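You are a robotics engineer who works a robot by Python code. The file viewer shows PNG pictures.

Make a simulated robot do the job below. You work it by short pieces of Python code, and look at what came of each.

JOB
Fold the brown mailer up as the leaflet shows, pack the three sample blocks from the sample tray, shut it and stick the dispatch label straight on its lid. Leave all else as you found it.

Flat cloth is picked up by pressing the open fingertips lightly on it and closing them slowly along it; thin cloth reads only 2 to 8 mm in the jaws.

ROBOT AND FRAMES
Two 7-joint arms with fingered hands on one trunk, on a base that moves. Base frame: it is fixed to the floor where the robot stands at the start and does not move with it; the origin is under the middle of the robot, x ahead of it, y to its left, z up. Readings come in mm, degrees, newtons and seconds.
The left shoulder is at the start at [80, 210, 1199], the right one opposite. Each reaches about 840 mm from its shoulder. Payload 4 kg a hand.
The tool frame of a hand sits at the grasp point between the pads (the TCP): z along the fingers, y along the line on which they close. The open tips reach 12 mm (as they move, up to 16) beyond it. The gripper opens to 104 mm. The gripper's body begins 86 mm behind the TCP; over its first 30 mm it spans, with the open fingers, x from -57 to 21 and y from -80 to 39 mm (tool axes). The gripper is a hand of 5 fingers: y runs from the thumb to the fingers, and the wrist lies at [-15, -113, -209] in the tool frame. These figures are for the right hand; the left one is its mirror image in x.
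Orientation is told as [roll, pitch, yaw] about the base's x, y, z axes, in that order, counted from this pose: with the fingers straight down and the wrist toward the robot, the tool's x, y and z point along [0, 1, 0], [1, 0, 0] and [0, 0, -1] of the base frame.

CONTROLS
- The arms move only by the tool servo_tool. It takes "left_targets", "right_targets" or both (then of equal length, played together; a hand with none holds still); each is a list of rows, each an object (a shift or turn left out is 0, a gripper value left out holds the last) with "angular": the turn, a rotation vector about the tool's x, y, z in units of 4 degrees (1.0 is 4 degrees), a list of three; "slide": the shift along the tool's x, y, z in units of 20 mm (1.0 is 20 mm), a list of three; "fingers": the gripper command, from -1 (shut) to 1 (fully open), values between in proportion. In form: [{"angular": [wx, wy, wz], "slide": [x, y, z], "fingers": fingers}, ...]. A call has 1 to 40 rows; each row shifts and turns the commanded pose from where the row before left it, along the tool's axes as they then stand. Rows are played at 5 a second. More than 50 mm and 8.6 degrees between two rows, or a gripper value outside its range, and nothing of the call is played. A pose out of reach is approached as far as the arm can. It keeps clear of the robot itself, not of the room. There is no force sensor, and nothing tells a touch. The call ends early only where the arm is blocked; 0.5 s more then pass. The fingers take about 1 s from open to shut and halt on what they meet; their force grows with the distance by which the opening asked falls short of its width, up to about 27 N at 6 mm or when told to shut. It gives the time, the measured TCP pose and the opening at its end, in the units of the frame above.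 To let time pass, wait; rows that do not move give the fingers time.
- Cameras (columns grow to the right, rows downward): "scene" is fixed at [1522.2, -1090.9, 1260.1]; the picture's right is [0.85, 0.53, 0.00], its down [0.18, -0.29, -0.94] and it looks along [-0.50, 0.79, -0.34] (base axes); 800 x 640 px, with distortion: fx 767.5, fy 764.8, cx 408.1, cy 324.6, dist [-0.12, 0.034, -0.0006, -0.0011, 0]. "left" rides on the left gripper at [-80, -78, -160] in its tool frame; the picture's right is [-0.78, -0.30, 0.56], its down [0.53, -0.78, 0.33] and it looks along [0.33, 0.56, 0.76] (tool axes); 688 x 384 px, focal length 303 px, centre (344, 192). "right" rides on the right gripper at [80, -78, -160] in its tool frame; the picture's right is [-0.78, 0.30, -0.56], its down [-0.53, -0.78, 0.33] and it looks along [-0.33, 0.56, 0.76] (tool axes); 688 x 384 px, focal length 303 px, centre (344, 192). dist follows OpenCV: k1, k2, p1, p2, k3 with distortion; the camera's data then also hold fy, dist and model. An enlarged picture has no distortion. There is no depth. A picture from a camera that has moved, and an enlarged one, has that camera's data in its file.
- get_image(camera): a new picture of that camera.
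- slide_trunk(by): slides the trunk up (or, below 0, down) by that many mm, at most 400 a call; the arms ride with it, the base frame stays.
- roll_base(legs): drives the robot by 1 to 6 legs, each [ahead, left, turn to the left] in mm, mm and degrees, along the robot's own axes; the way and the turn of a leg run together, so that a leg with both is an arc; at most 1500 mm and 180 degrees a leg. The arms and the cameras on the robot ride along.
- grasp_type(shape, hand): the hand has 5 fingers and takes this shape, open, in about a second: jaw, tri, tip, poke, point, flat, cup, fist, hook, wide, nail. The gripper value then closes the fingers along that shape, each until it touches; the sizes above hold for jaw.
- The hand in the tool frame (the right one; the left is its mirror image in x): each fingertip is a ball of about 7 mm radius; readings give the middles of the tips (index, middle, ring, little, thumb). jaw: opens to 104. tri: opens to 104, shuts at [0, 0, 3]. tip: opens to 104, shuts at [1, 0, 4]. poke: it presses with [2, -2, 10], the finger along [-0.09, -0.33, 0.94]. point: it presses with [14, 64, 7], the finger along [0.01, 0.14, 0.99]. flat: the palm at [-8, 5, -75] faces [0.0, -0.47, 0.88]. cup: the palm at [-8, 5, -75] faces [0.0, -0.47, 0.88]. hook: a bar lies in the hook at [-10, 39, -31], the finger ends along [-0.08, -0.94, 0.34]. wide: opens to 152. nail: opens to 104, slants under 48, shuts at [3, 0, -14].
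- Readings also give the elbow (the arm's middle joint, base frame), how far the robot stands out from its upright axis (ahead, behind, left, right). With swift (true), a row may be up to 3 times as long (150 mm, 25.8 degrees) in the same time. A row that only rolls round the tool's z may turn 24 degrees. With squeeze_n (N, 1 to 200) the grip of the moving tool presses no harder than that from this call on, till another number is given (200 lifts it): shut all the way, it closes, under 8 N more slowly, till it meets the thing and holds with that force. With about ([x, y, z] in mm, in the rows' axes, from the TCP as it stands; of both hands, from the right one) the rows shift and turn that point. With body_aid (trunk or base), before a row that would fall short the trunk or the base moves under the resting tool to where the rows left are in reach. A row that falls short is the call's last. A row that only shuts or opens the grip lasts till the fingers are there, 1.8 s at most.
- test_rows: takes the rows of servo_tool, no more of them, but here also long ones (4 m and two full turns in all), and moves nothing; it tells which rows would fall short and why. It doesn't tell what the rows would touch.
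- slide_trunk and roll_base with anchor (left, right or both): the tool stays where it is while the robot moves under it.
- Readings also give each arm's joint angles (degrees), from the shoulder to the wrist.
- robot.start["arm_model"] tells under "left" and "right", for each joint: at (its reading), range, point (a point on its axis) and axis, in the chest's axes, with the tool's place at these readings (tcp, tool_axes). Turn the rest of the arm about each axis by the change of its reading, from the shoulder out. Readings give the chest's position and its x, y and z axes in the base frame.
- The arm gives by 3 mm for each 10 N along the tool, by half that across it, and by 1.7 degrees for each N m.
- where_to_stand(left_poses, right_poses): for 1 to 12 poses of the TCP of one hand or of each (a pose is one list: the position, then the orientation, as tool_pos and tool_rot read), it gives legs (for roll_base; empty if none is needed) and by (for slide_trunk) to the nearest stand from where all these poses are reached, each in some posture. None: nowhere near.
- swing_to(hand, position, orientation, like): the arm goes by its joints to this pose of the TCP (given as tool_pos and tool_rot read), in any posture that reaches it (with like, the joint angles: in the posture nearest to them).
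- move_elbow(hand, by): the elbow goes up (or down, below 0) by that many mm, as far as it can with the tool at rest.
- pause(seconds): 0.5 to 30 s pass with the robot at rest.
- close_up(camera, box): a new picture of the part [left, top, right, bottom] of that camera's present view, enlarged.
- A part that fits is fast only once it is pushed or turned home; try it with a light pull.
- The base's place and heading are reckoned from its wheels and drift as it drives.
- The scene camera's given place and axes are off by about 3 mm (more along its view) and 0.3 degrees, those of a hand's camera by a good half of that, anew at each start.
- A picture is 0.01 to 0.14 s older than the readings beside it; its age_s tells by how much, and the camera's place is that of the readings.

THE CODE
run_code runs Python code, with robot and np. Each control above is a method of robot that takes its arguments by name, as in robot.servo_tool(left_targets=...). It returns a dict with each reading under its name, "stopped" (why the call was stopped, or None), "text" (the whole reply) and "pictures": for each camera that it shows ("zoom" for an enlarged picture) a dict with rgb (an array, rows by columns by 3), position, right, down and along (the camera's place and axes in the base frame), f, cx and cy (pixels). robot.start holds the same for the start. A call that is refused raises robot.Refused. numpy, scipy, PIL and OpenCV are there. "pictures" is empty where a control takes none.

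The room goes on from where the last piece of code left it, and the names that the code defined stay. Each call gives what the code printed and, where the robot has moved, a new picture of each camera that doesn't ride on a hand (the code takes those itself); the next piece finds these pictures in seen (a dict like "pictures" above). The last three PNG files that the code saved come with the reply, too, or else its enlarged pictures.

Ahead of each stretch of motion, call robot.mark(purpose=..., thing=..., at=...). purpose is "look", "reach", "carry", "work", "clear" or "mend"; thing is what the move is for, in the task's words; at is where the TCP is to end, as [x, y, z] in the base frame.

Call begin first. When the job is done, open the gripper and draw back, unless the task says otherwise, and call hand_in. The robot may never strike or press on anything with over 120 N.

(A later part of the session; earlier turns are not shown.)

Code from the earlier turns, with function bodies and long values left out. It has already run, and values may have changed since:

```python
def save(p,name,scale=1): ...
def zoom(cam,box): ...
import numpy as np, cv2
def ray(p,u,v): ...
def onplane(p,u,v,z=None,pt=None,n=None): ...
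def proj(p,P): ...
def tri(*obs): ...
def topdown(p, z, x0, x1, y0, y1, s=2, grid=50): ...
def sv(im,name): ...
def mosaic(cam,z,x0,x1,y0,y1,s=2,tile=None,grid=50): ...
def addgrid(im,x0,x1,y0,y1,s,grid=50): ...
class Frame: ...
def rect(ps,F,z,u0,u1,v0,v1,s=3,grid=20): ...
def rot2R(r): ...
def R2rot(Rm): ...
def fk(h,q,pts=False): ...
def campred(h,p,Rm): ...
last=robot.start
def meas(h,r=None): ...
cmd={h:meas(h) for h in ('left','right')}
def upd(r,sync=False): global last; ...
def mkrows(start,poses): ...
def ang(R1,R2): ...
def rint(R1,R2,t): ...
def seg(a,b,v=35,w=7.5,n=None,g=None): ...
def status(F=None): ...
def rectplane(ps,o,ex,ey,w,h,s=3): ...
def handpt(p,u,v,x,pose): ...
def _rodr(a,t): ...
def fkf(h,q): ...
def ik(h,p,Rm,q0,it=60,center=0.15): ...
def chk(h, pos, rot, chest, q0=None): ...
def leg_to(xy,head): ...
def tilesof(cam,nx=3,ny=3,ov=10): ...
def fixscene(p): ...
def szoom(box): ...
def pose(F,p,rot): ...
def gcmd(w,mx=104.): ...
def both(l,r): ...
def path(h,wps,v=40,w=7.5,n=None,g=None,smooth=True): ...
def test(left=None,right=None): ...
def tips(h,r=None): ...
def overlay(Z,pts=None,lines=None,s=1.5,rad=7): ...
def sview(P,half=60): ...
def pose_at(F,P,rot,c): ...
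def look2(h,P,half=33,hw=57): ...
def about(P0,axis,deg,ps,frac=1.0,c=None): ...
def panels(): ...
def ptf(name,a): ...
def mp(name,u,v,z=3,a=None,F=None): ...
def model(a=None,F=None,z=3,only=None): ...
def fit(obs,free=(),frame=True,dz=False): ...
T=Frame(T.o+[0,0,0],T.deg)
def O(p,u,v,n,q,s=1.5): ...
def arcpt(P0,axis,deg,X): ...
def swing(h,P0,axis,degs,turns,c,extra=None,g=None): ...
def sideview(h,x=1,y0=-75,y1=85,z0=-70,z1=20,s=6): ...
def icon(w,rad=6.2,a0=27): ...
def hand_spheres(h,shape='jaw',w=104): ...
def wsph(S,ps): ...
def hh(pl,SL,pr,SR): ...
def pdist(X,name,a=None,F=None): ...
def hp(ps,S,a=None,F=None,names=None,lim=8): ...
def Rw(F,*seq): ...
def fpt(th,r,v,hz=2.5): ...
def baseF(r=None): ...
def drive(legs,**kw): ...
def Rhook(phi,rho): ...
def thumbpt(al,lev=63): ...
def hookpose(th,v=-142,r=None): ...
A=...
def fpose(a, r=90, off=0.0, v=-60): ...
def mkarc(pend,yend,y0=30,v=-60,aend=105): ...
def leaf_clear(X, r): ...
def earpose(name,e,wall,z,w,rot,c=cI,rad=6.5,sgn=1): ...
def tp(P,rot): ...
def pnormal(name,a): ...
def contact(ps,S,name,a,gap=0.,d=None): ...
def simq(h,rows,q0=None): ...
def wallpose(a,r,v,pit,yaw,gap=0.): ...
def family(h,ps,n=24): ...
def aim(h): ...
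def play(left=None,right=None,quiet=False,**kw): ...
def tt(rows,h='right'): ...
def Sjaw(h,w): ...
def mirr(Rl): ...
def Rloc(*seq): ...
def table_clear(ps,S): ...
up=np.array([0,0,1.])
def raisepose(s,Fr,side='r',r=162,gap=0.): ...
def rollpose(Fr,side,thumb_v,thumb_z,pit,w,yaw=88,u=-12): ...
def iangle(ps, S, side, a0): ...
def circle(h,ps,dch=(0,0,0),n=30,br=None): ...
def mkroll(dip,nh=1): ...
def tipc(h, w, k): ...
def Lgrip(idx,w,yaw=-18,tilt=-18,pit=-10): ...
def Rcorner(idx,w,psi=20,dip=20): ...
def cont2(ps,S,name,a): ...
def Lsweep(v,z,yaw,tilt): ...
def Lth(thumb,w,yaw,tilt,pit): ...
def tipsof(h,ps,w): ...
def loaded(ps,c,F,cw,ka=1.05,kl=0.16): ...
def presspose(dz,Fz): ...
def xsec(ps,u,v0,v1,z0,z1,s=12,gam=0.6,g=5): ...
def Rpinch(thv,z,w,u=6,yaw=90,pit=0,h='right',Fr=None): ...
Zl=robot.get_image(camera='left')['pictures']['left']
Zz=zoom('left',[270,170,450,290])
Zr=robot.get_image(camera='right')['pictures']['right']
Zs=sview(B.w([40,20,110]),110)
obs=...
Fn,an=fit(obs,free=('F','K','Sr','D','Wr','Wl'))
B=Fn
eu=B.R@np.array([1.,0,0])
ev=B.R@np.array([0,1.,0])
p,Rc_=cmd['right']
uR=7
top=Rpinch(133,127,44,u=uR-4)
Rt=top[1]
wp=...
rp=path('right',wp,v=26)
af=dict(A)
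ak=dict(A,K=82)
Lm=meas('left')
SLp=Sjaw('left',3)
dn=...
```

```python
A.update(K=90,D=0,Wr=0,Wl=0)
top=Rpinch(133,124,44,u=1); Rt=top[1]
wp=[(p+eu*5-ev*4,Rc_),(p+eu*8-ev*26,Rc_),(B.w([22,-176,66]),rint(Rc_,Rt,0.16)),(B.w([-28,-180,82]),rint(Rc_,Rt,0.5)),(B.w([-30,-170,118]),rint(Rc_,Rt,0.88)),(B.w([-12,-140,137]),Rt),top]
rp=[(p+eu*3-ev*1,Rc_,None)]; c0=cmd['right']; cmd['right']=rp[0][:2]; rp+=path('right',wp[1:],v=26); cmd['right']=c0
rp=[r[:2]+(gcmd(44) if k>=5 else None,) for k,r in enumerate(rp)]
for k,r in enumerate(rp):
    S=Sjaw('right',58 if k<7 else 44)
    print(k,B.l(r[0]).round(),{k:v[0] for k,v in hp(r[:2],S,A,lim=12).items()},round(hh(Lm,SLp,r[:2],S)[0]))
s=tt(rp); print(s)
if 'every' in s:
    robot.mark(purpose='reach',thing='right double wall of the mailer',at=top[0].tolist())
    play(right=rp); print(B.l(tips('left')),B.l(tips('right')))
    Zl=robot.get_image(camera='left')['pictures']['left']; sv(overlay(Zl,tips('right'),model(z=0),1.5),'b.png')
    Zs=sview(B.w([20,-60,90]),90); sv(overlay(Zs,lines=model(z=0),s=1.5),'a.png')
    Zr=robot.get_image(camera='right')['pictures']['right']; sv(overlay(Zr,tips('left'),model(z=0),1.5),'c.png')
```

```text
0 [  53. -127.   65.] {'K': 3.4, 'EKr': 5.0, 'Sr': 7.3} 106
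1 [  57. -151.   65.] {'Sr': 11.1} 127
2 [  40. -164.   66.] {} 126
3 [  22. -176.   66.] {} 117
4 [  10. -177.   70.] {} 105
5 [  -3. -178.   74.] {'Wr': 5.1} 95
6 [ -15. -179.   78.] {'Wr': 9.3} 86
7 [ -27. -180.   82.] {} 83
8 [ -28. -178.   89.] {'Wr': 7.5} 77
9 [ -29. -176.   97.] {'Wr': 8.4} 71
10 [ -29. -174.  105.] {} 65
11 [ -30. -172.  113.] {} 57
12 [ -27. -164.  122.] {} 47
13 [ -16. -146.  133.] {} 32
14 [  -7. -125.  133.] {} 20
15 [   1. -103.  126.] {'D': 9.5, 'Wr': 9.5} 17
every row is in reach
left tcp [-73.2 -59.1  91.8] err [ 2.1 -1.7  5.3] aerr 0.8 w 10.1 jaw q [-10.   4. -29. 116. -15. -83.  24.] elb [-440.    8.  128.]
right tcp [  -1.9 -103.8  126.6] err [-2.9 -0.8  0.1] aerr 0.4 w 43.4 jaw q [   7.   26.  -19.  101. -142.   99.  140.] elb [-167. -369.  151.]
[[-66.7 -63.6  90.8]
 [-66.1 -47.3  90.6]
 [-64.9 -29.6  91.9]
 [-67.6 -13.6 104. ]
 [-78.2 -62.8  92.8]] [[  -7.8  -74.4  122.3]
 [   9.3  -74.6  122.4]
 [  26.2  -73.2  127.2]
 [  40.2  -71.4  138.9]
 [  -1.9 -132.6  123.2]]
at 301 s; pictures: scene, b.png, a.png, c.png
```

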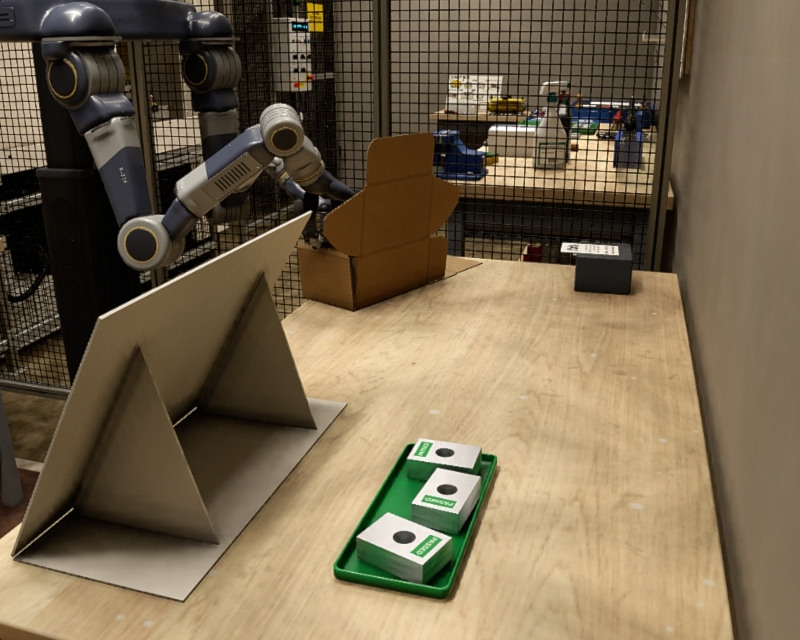

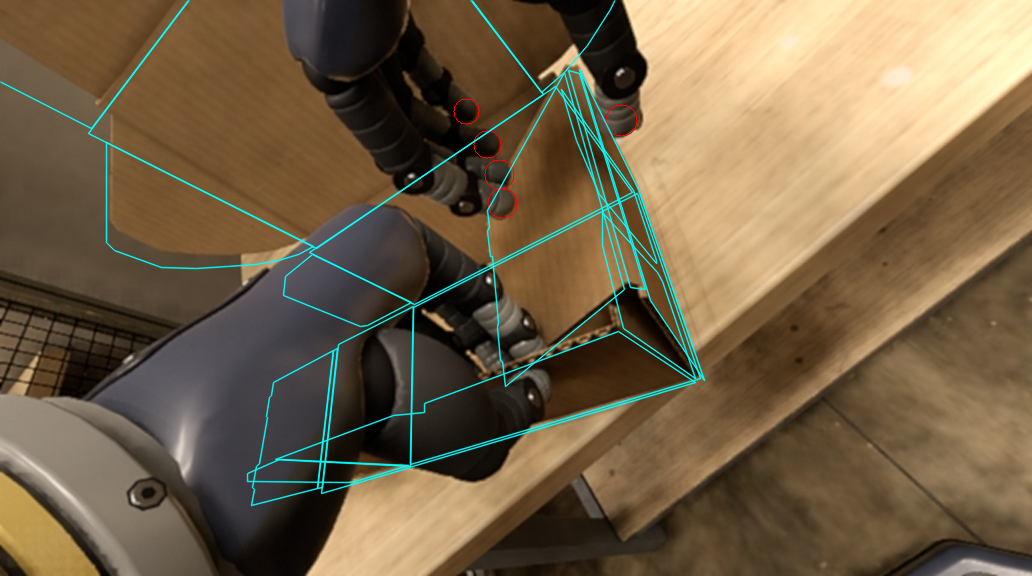

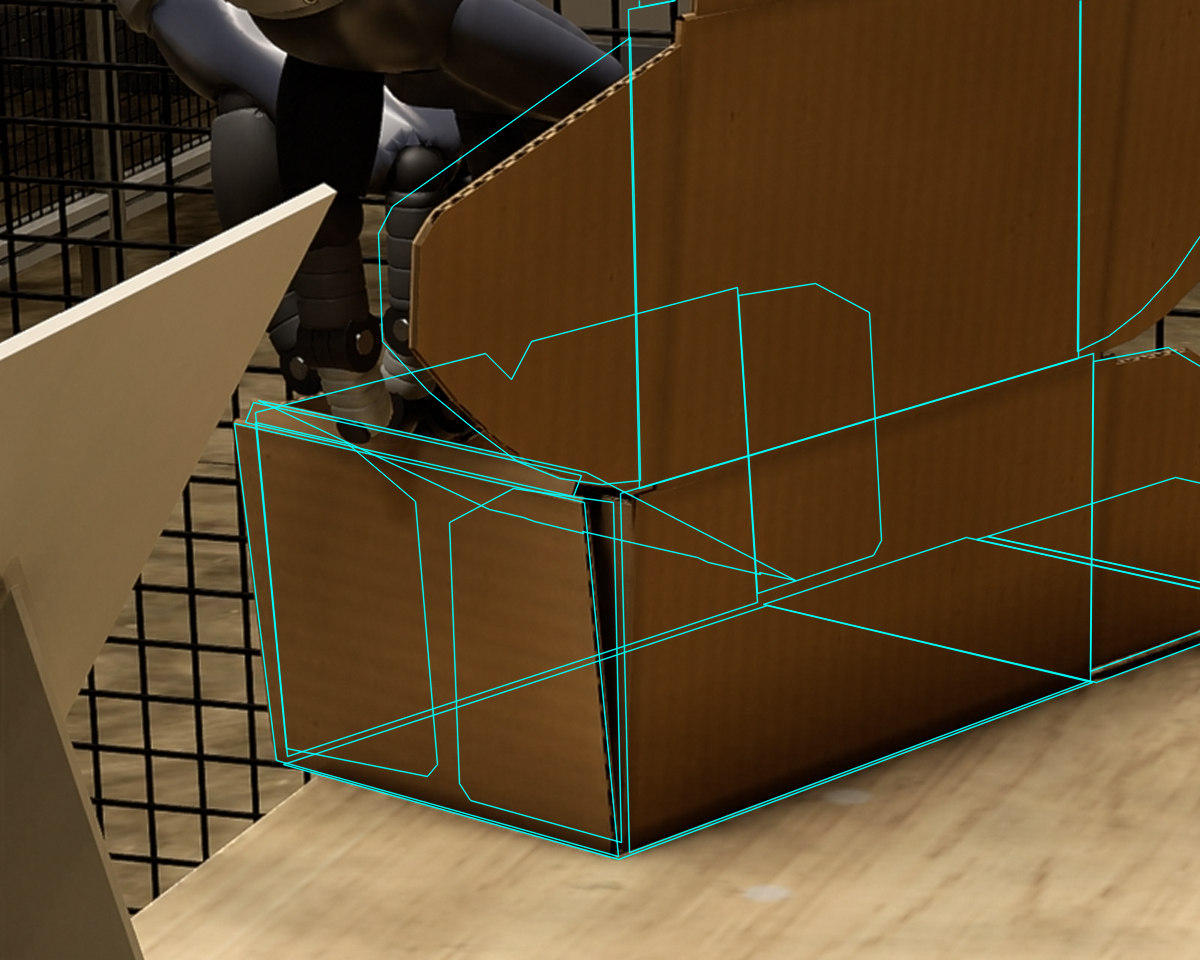

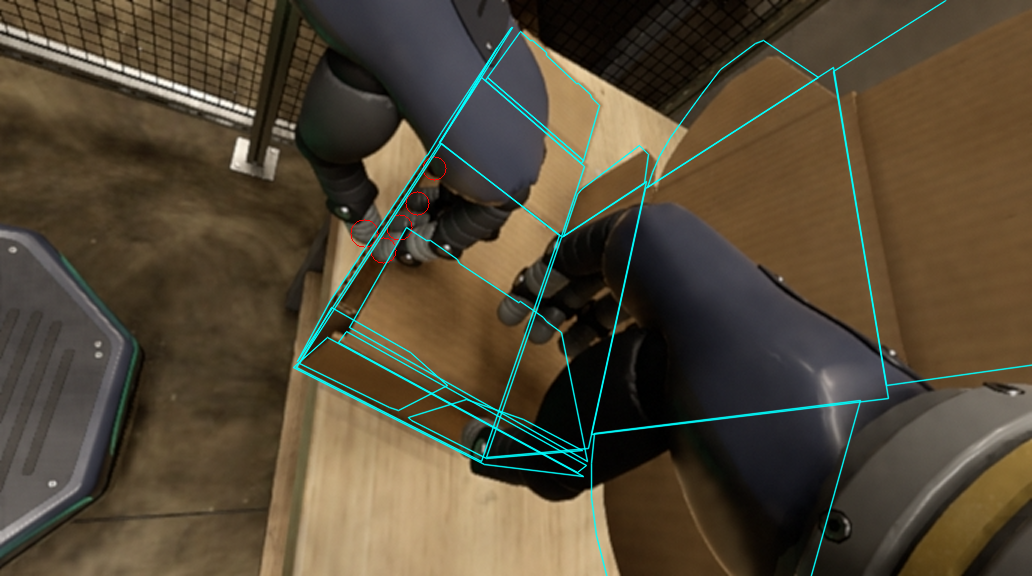

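```python
uR=8
dn=[Rpinch(thv,z,w,u=uR)+(gcmd(w),) for thv,z,w in ((130,112,44),(124,100,44),(119.5,90,44),(117,80,42),(116,70,39),(115.5,60,35),(115.5,51,31),(115.5,44,27),(115.5,40,24))]
s=tt(dn); print(s)
if 'every' in s:
    robot.mark(purpose='work',thing='right inner side panel: roll down',at=dn[-1][0].tolist())
    play(right=dn); print(B.l(tips('left')),B.l(tips('right')))
    a2=dict(A,Sr=90,Pr=62,Ir=106)
    Zl=robot.get_image(camera='left')['pictures']['left']; sv(overlay(Zl,tips('right'),model(a2,z=0,only=['Sr','Pr','Ir','base']),1.5),'b.png')
    Zs=sview(B.w([0,-100,70]),55); sv(overlay(Zs,lines=model(a2,z=0,only=['Sr','Pr']),s=1.3),'a.png')
    c=proj(Zl,B.w([-64,-104,70]))[0]; Zb=zoom('left',[c[0]-110,c[1]-62,c[0]+110,c[1]+62]); sv(xsec([Zb,Zl],-64,-135,-50,-10,125,6,g=10),'c.png')
```

```text
every row is in reach
left tcp [-76.1 -55.3  92.8] err [-0.8  2.1  6.3] aerr 0.9 w 10.2 jaw q [-10.   4. -29. 116. -15. -83.  24.] elb [-443.    5.  124.]
right tcp [  7.8 -91.6  58.3] err [-0.2  3.9 15.8] aerr 2.1 w 28.9 jaw q [   8.   20.  -20.   92. -143.   86.  130.] elb [-197. -373.  138.]
!! right far from aim; robot aim - meas [ -0.5  -4.9 -16.5] turn about the tool's z of: [30.0, -200.0]
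trunk travel left (down, up): [-599.0, 241.0]
robot x, y, heading: [211.8, -83.4, 16.9]
stands out: [528.0, 270.0, 291.0, 282.0]
chest position: [208.9, -83.0, 1224.9]
chest axes: [[0.9566, 0.2914, 0.0019], [-0.2914, 0.9566, -0.0007], [-0.002, 0.0001, 1.0]]
[[-69.4 -60.1  90.5]
 [-69.7 -43.1  91.1]
 [-71.3 -25.7  92.3]
 [-73.  -11.3 106.6]
 [-81.4 -59.5  93.3]] [[   2.1  -73.5   56.6]
 [  18.3  -70.6   56.6]
 [  35.7  -68.8   59.6]
 [  49.3  -70.1   71.5]
 [   9.1 -105.1   58.2]]
at 304 s; pictures: scene, b.png, a.png, c.png
```

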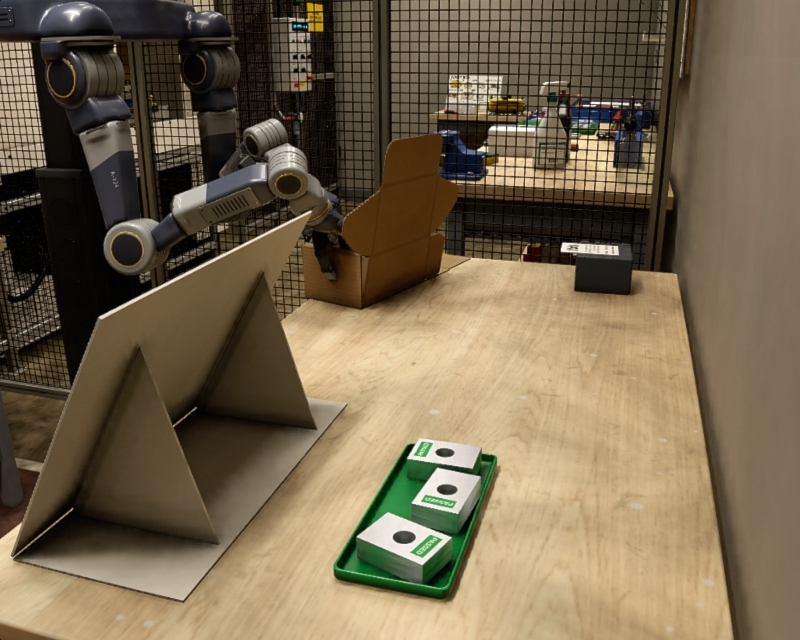

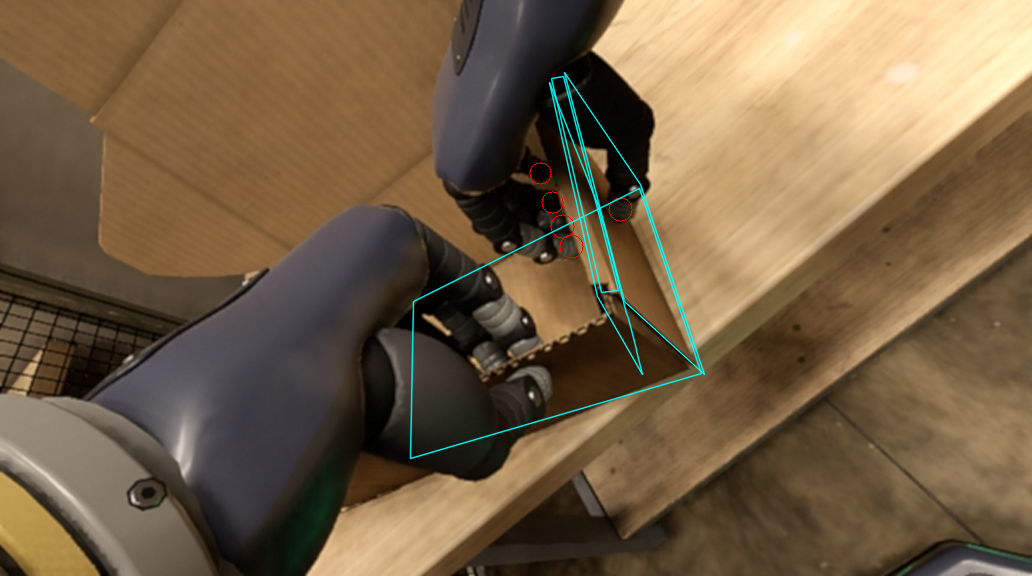

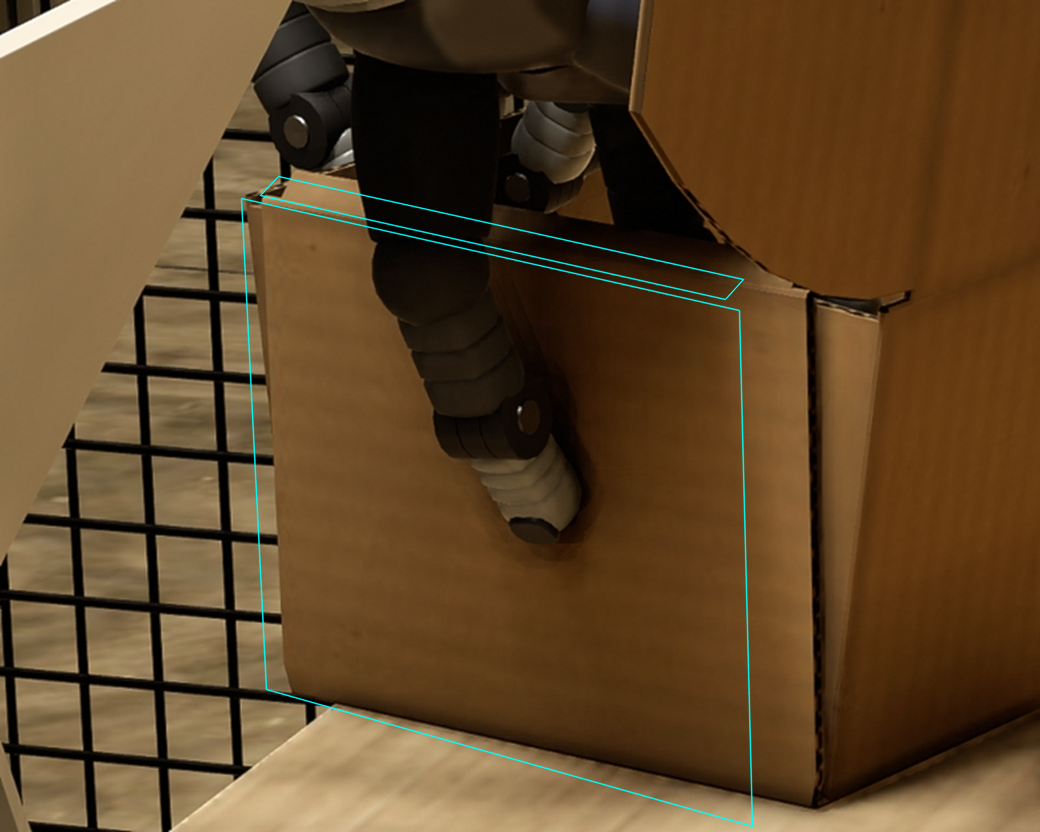

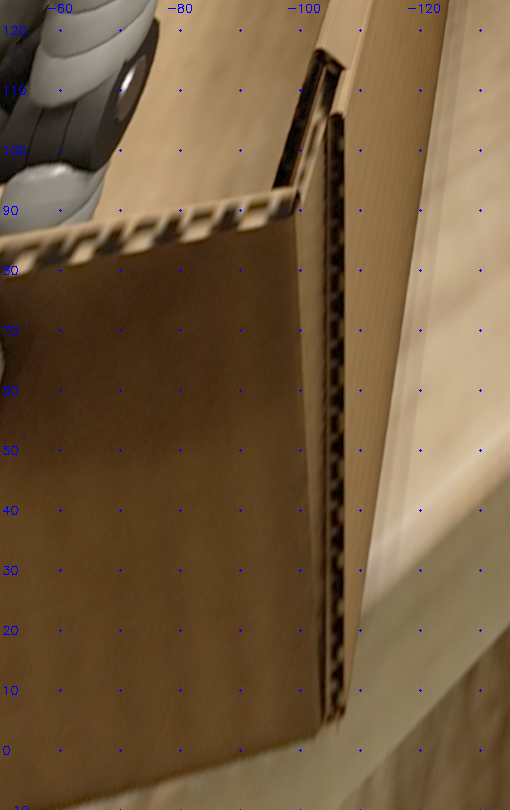

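```python
Zr=robot.get_image(camera='right')['pictures']['right']; save(Zr,'c.png',1.5)
Zz=zoom('left',[375,175,445,230]); im=Zz['rgb'].astype(float); Z2=dict(Zz); Z2['rgb']=np.clip((im/255)**0.65*255*1.1,0,255).astype(np.uint8); save(Z2,'b.png',1.5)
Zs2=sview(B.w([40,20,110]),110); save(Zs2,'a.png',1.5)
print(last['right_fingertips'])
```

```text
[[5.7, 18.1, 2.0], [-10.5, 20.8, 2.5], [-28.0, 22.6, 0.0], [-41.9, 21.5, -11.6], [-1.2, -13.5, -0.2]]
at 304 s; pictures: c.png, b.png, a.png
```

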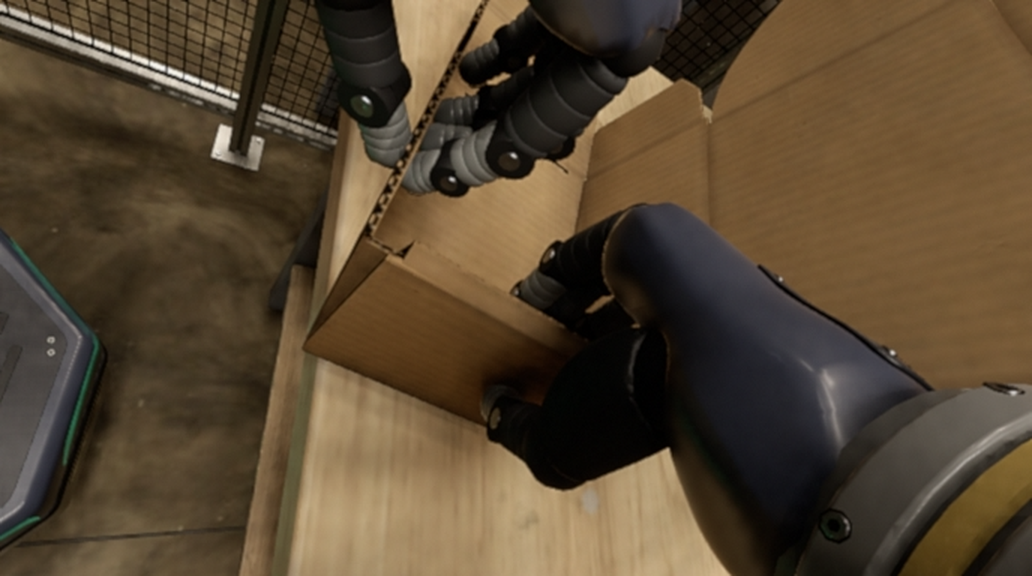

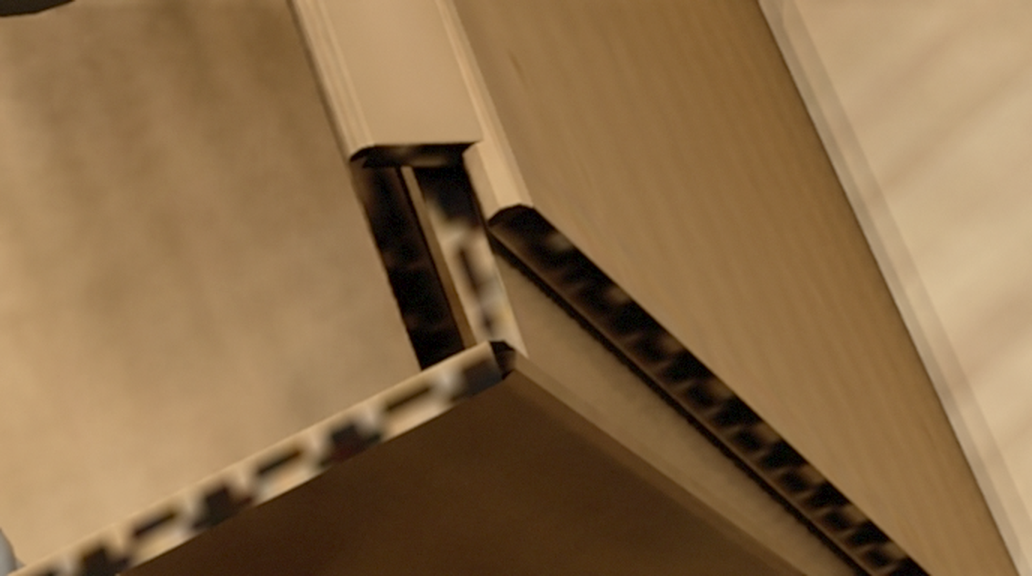

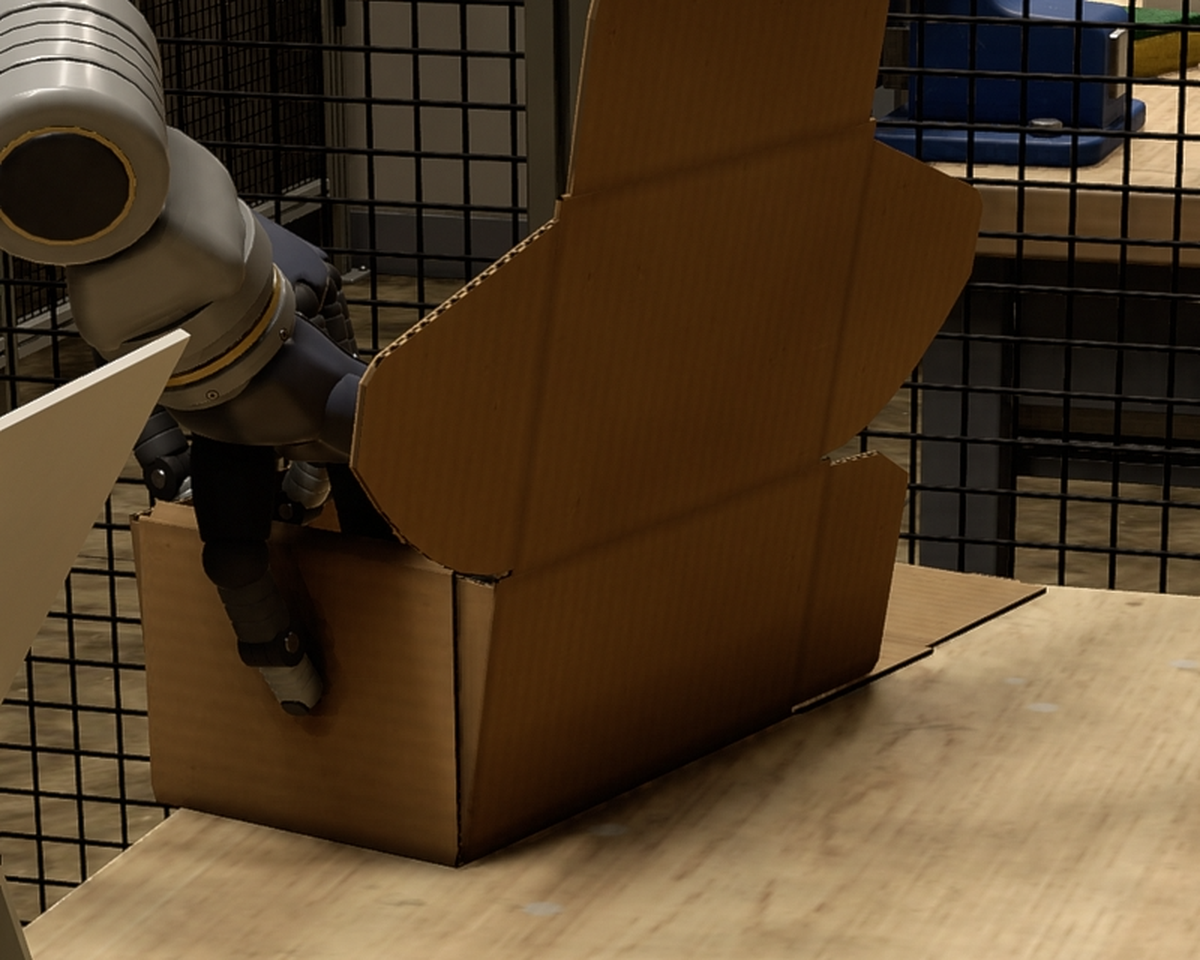

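```python
B=Frame(B.w([-3,12,0]),B.deg+6); A.update(K=82,F=85,Sr=90,Pr=57,Ir=108)
obs=[O(Zs2,458,866,'base',(68.5,-109,0)),O(Zs2,156,803,'base',(-68.5,-109,1)),O(Zs2,454,571,'Sr',(68.5,-211.5,0)),O(Zs2,139,518,'Sr',(-68.5,-211.5,0)),O(Zs2,495,586,'K',(170,-104.5,0)),O(Zs2,793,712,'K',(68,104.5,0)),O(Zs2,877,452,'EKl',(165,142,0)),O(Zs2,360,380,'Wr',(256,-191.5,1.5)),O(Zs2,353,466,'Wr',(228,-191.5,1.5)),O(Zs2,561,197,'D',(300,-97,0)),O(Zs2,875,121,'D',(300,97,0)),O(Zs2,1046,591,'Il',(61,319.5,1.5)),
O(Zr,306,350,'base',(-68.5,-109,1)),O(Zr,388,258,'Sr',(-68.5,-211.5,0)),O(Zr,362,237,'F',(-170,-104.5,0)),O(Zr,687,80,'EKl',(165,142,3)),
O(Zz,535,208,'Sr',(-68.5,-211.5,0)),O(Zz,508,376,'F',(-170,-104.5,0)),O(Zl,691,371,'base',(-68.5,-109,1))]
Fn,an=fit(obs,free=('F','K','Sr','D')); B=Fn; A.update(an); eu=B.R@np.array([1.,0,0]); ev=B.R@np.array([0,1.,0])
print(B.l(tips('left')),B.l(tips('right')),R2rot(B.R.T@meas('right')[1]),R2rot(B.R.T@cmd['right'][1]),B.l(cmd['right'][0]))
sv(xsec([Z2,Zb],-64,-125,-85,85,120,20),'c.png'); sv(overlay(Zs2,lines=model(z=0),s=1.5),'a.png')
```

```text
fit [-112.5  117.8    0. ] turn -16.86 {'F': np.float64(85.9), 'K': np.float64(84.0), 'Sr': np.float64(89.1), 'D': np.float64(-5.0)} res [3.  0.9 1.  0.4 2.5 0.3 2.7 1.  0.3 1.  1.3 1.3 3.4 1.5 1.7 4.5 0.6 1.8 2.3]
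[[-68.9 -63.4  90.5]
 [-67.3 -46.5  91.1]
 [-66.9 -29.   92.3]
 [-67.1 -14.5 106.6]
 [-80.7 -61.5  93.3]] [[   0.7  -84.5   56.6]
 [  17.1  -83.5   56.6]
 [  34.6  -83.6   59.6]
 [  48.   -86.4   71.5]
 [   4.3 -116.7   58.2]] [-1.4 -1.5 84.1] [ 0.   0.  83.7] [   4.2 -107.1   42.5]
at 304 s; pictures: c.png, a.png
```

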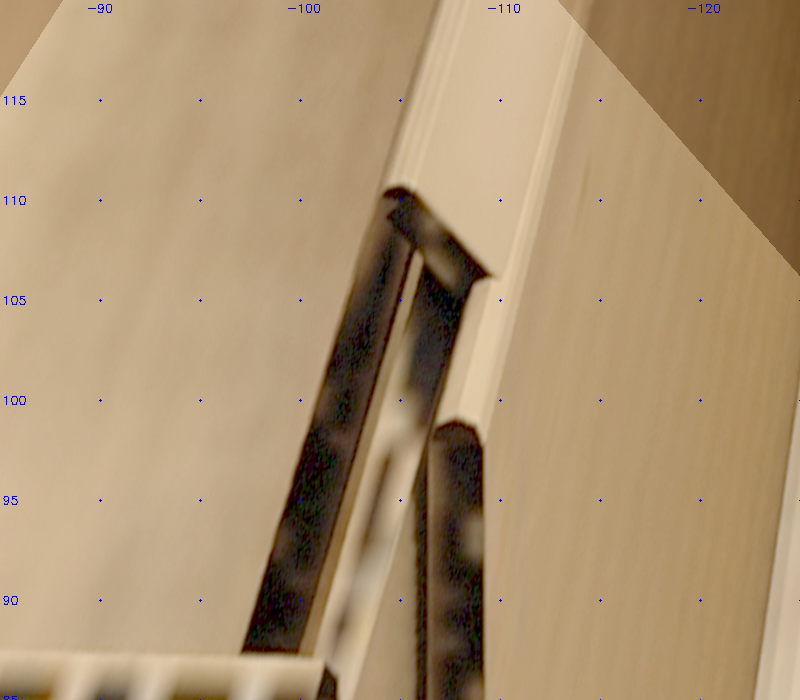

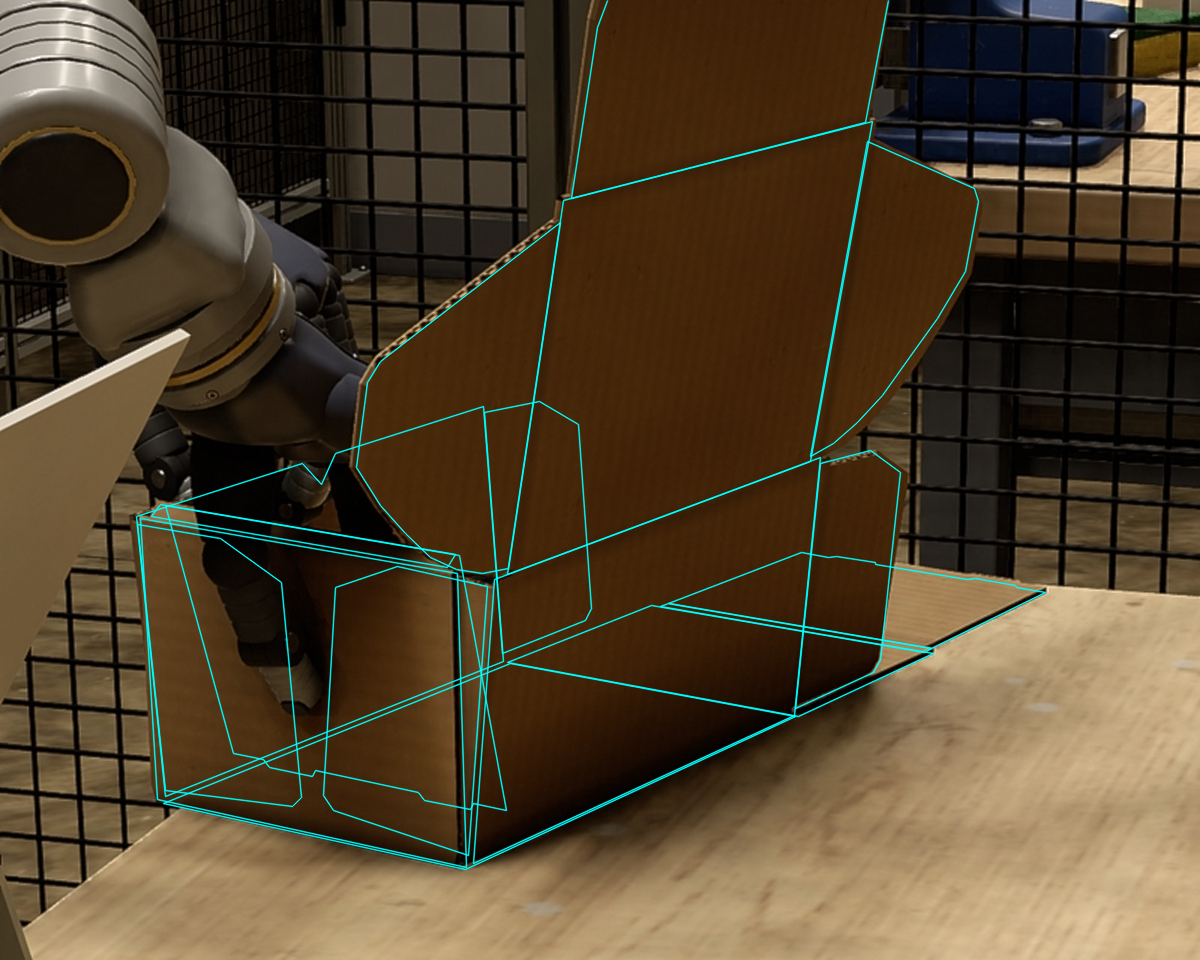

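```python
def ysec(ps,v,u0,u1,z0,z1,s=12,gam=0.6,g=5,F=None):
    F=F or B; e_u=F.R@np.array([1.,0,0])
    im=rectplane(ps,F.w([u0,v,z1]),e_u,-up,u1-u0,z1-z0,s)
    im=np.ascontiguousarray((255*(im/255.)**gam).astype(np.uint8))
    for u in np.arange(np.ceil(u0/g)*g,u1,g):
        for z in np.arange(np.ceil(z0/g)*g,z1,g):
            cv2.drawMarker(im,(int((u-u0)*s),int((z1-z)*s)),(0,0,255),cv2.MARKER_CROSS,3,1)
        if u%(2*g)==0: cv2.putText(im,str(int(u)),(int((u-u0)*s)-14,12),0,0.4,(0,0,255),1)
    for z in np.arange(np.ceil(z0/g)*g,z1,g): cv2.putText(im,str(int(z)),(2,int((z1-z)*s)+4),0,0.4,(0,0,255),1)
    return im
Z3=sview(B.w([68,-106,100]),20); sv(ysec([Z3],-106,40,95,80,120,18),'a.png')
Zr=robot.get_image(camera='right')['pictures']['right']; c=proj(Zr,B.w([-68,-106,102]))[0]; Z4=zoom('right',[c[0]-35,c[1]-20,c[0]+35,c[1]+20]); save(Z4,'b.png',1.5); print(B.l(Z4['position']))
sv(ysec([Z4],-106,-85,-45,85,120,20),'c.png')
```

```text
[ -86.5 -175.4  214.7]
at 304 s; pictures: a.png, b.png, c.png
```

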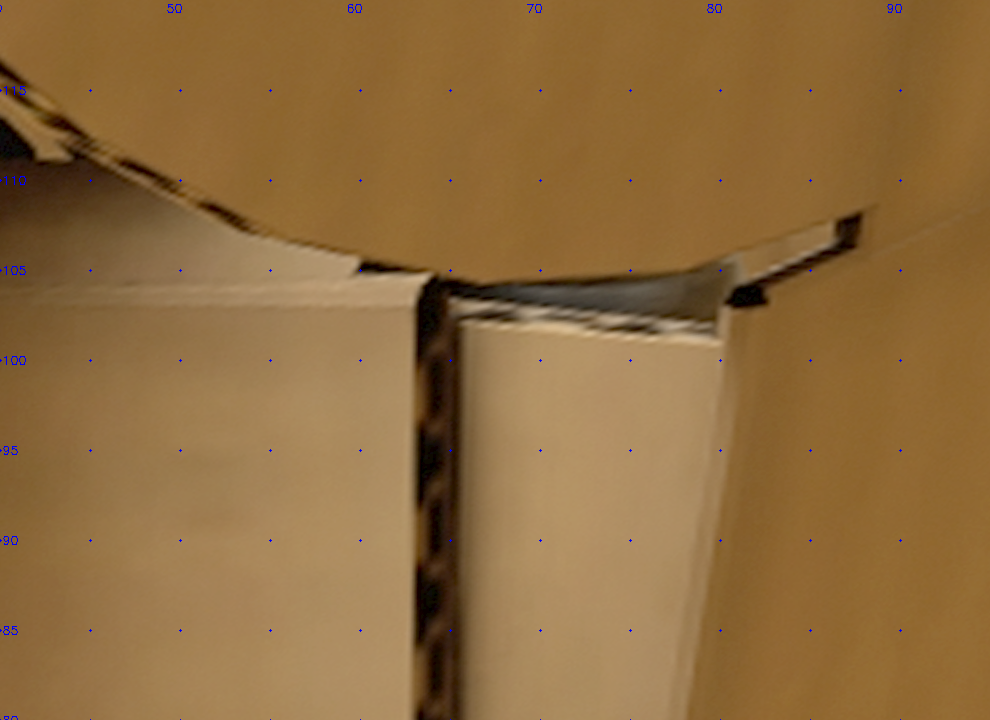

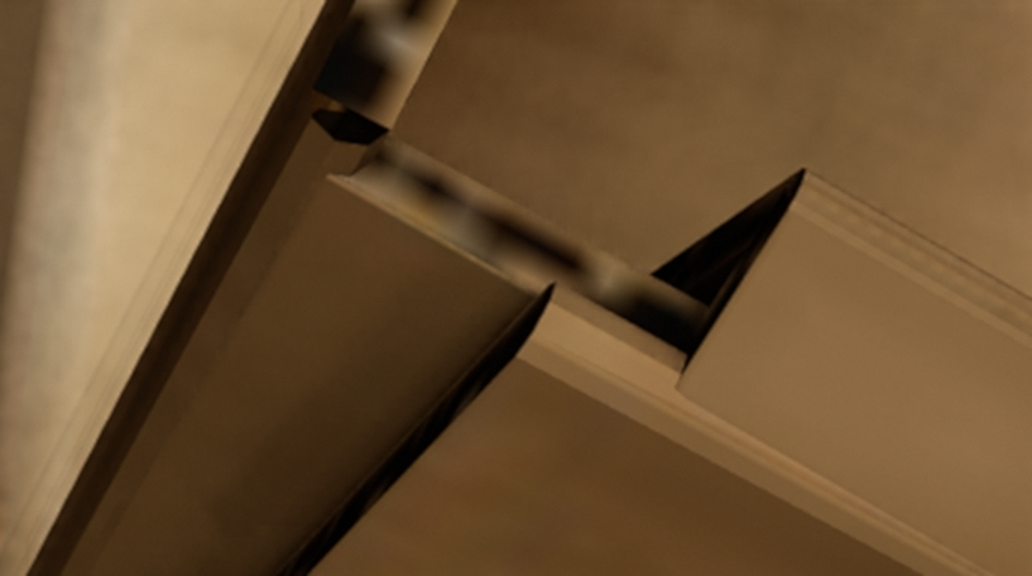

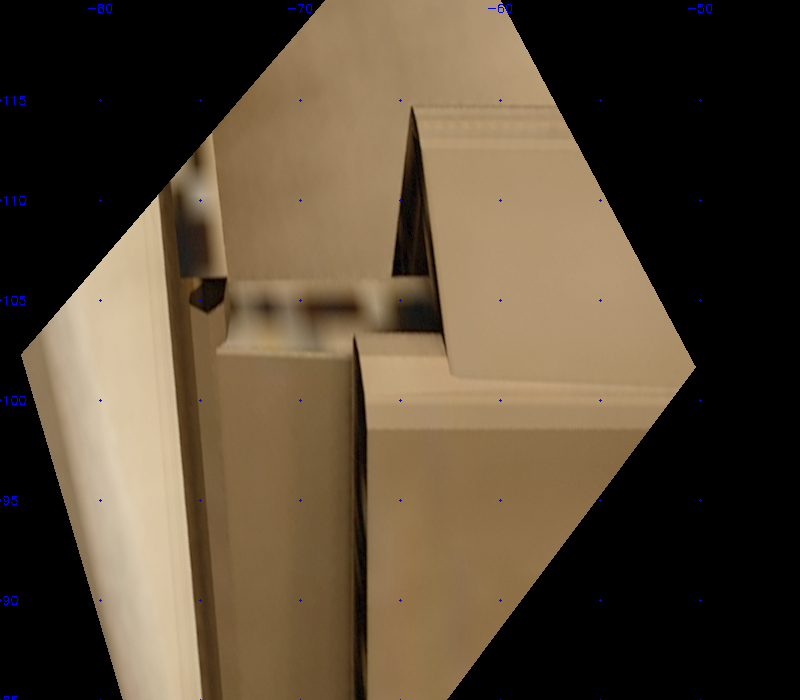

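```python
def Lside(tcp,dip=25,psi=0,Fr=None,h='left'):
    # tool z toward the box's middle from the side, thumb at the front; psi>0: thumb leads
    Rl=Rloc(('y',-90),('x',90),('y',dip),('z',90-psi))
    if h=='left': Rl=mirr(Rl)
    Fr=Fr or B; return (Fr.w(tcp),Fr.R@Rl)
ps=Lside([0,200,60],25,10); print((B.R.T@ps[1]).T.round(2))
Bt=Frame(T.w([-124,96,0]),T.deg+10)
def Fint(F1,F2,t,c):   # frame between two, moving its point c on a line
    d=F1.deg+(F2.deg-F1.deg)*t; X=F1.w(c)+(F2.w(c)-F1.w(c))*t; Fq=Frame(np.zeros(3),d); return Frame(X-Fq.R@np.array(c,float),d)
def xf(F1,F2,ps): return (F2.w(F1.l(ps[0])),F2.R@F1.R.T@ps[1])
Rh=(B.w([5.5,-102.5,58.3]),B.R@Rloc(('z',86))); print(B.l(meas('right')[0]))
cR=[5,-104,0]; ts=[0,0,0.02,0.08,0.17,0.28,0.4,0.52,0.64,0.75,0.85,0.93,0.98,1]
Fs=[Fint(B,Bt,t,cR) for t in ts]; rp=[xf(B,Fq,Rh)+(None,) for Fq in Fs]; rp[0]=((cmd['right'][0]+Rh[0])/2,cmd['right'][1],None)
print(tt(rp+[Rpinch(117,36,9,u=6,Fr=Bt)+(None,)]))
for q,e,P in simq('right',rp)[::4]: print(q.round(),round(e,1),T.l(P[3]).round())
pL,RL=cmd['left']; Lend=Lside([-6,215,72],25,12,Bt); print(ang(RL,Lend[1]),T.l(Lend[0]),T.l(pL))
wp=[(pL+up*42-eu*10,RL),(T.w([-215,170,150]),rint(RL,Lend[1],0.3)),(T.w([-205,285,135]),rint(RL,Lend[1],0.72)),Lend]
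lp=[(pL+up*6-eu*4,RL,gcmd(34))]; c0=cmd['left']; cmd['left']=lp[0][:2]; lp+=path('left',wp,v=36); cmd['left']=c0
for k,r in enumerate(lp):
    Fq=Fs[min(k,len(Fs)-1)]; S=Sjaw('left',34 if k<4 else 104)
    print(k,T.l(r[0]).round(),{k:v[0] for k,v in hp(r[:2],S,A,Fq,lim=15).items()},round(hh(r[:2],S,rp[min(k,len(rp)-1)][:2],Sjaw('right',24))[0]))
ex=[Lside([0,150,60],25,0,Bt)+(None,),Lside([0,85,60],25,0,Bt)+(None,)]
print(tt(lp+ex,'left'))
for q,e,P in simq('left',lp+ex)[::3]: print(q.round(),round(e,1),T.l(P[3]).round())
print(simq('left',lp+ex)[-1][0])
```

```text
[[-0.1  0.4 -0.9]
 [ 1.   0.2  0. ]
 [ 0.2 -0.9 -0.4]]
[   4.5 -103.2   58.3]
every row is in reach
[  14.   22.  -29.   90. -141.   84.  133.] 0.0 [-434. -176.  143.]
[  32.   35.  -58.   86. -124.   78.  135.] 0.0 [-395. -245.  176.]
[  35.   52.  -75.   76. -100.   71.  124.] 0.0 [-344. -292.  239.]
[ 32.  61. -83.  67. -85.  69. 111.] 0.0 [-313. -299.  282.]
71.69555949592426 [-167.2  306.7   72. ] [-201.1   81.8   86.5]
0 [-205.   83.   92.] {'F': 9.8} 21
1 [-210.   85.  127.] {} 28
2 [-212.  112.  135.] {} 52
3 [-214.  140.  143.] {} 81
4 [-215.  169.  150.] {} 99
5 [-213.  196.  147.] {} 132
6 [-210.  224.  143.] {} 165
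7 [-208.  252.  139.] {} 199
8 [-206.  279.  136.] {} 231
9 [-194.  291.  117.] {} 244
10 [-181.  299.   95.] {} 254
11 [-167.  307.   72.] {} 253
every row is in reach
[-10.   5. -29. 116. -15. -84.  24.] 0.0 [-513.  284.  127.]
[ -1.  -1. -18. 130.   0. -85.  17.] 0.0 [-549.  283.  127.]
[ 15. -10.   3. 129.  36. -78.   2.] 0.0 [-593.  257.  135.]
[ 21.  -9.  18. 112.  61. -78.  -5.] 0.0 [-582.  247.  133.]
[ 16.  -3.  15.  90.  71. -71. -12.] 0.0 [-554.  263.  128.]
[  9.4  -5.7   7.5  92.4  69.2 -58.1  -6.6]
at 304 s; pictures: scene
```

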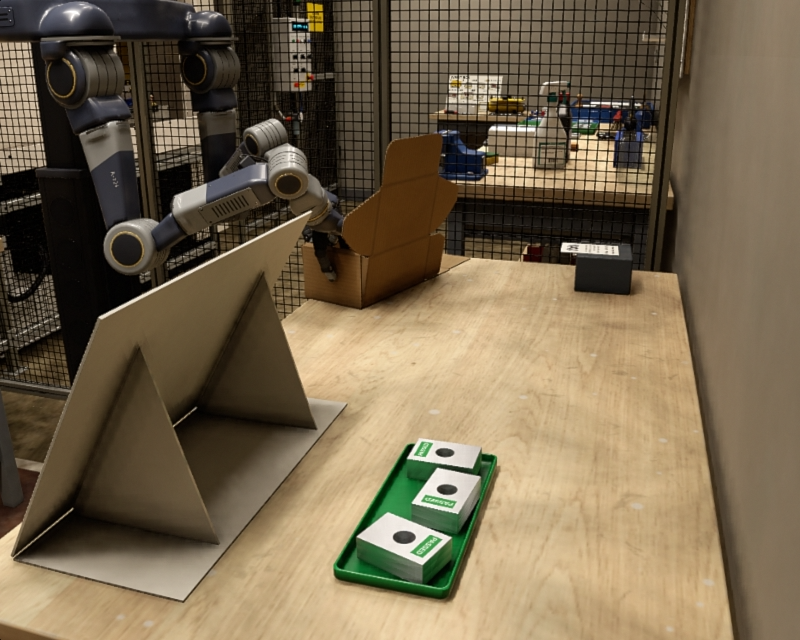

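```python
lp=[r[:2]+((gcmd(34) if k<2 else gcmd(min(104,34+14*(k-1)))),) for k,r in enumerate(lp)]
robot.mark(purpose='reach',thing='left corner ears of the mailer (the right hand turns the box to them)',at=Lend[0].tolist())
Bold=B
play(lp,rp,quiet=True); B=Bt; eu=B.R@np.array([1.,0,0]); ev=B.R@np.array([0,1.,0]); status()
r=upd(robot.grasp_type(shape='wide',hand='left')); print(last['left_fingertips'],last['left_grip_width']); status()
print(B.l(tips('left')),B.l(tips('right')))
Zl=robot.get_image(camera='left')['pictures']['left']; sv(overlay(Zl,tips('left'),model(z=0),1.5),'b.png')
Zs=sview(B.w([20,20,110]),110); sv(overlay(Zs,lines=model(z=0),s=1.5),'a.png')
Zr=robot.get_image(camera='right')['pictures']['right']; sv(overlay(Zr,tips('left'),model(z=0),1.5),'c.png')
```

```text
left tcp [ -4.9 216.6  71.6] err [ 1.1  1.6 -0.4] aerr 0.3 w 95.7 jaw q [ 30.  -7.  13.  96.  71. -72. -10.] elb [-406.  222.  131.]
right tcp [   4.4 -101.8   59.2] err [-1.1  0.7  0.9] aerr 0.1 w 24.8 jaw q [   9.   38.  -22.   69. -129.   98.  103.] elb [-273. -231.  178.]
[[-6.3, 82.2, -13.9], [10.7, 82.0, -11.5], [27.6, 82.6, -14.9], [45.3, 74.1, -34.9], [0.4, -83.0, -14.3]] 150.2
left tcp [ -5.  216.6  71.5] err [ 1.   1.6 -0.5] aerr 0.2 w 150.2 wide q [ 30.  -7.  13.  96.  71. -72. -10.] elb [-408.  224.  133.]
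right tcp [   4.5 -101.5   59.1] err [-1.   1.   0.8] aerr 0.2 w 26.5 jaw q [   9.   38.  -22.   69. -129.   98.  103.] elb [-273. -231.  178.]
[[ 73.4 243.4  82.9]
 [ 72.1 248.2  66.5]
 [ 70.6 258.3  52.6]
 [ 57.  281.6  45. ]
 [-88.9 212.3  77.3]] [[  -0.1  -81.5   54.9]
 [  17.1  -83.2   56. ]
 [  32.5  -86.9   58.4]
 [  48.   -86.7   71.9]
 [   4.6 -117.6   56.6]]
at 308 s; pictures: scene, b.png, a.png, c.png
```

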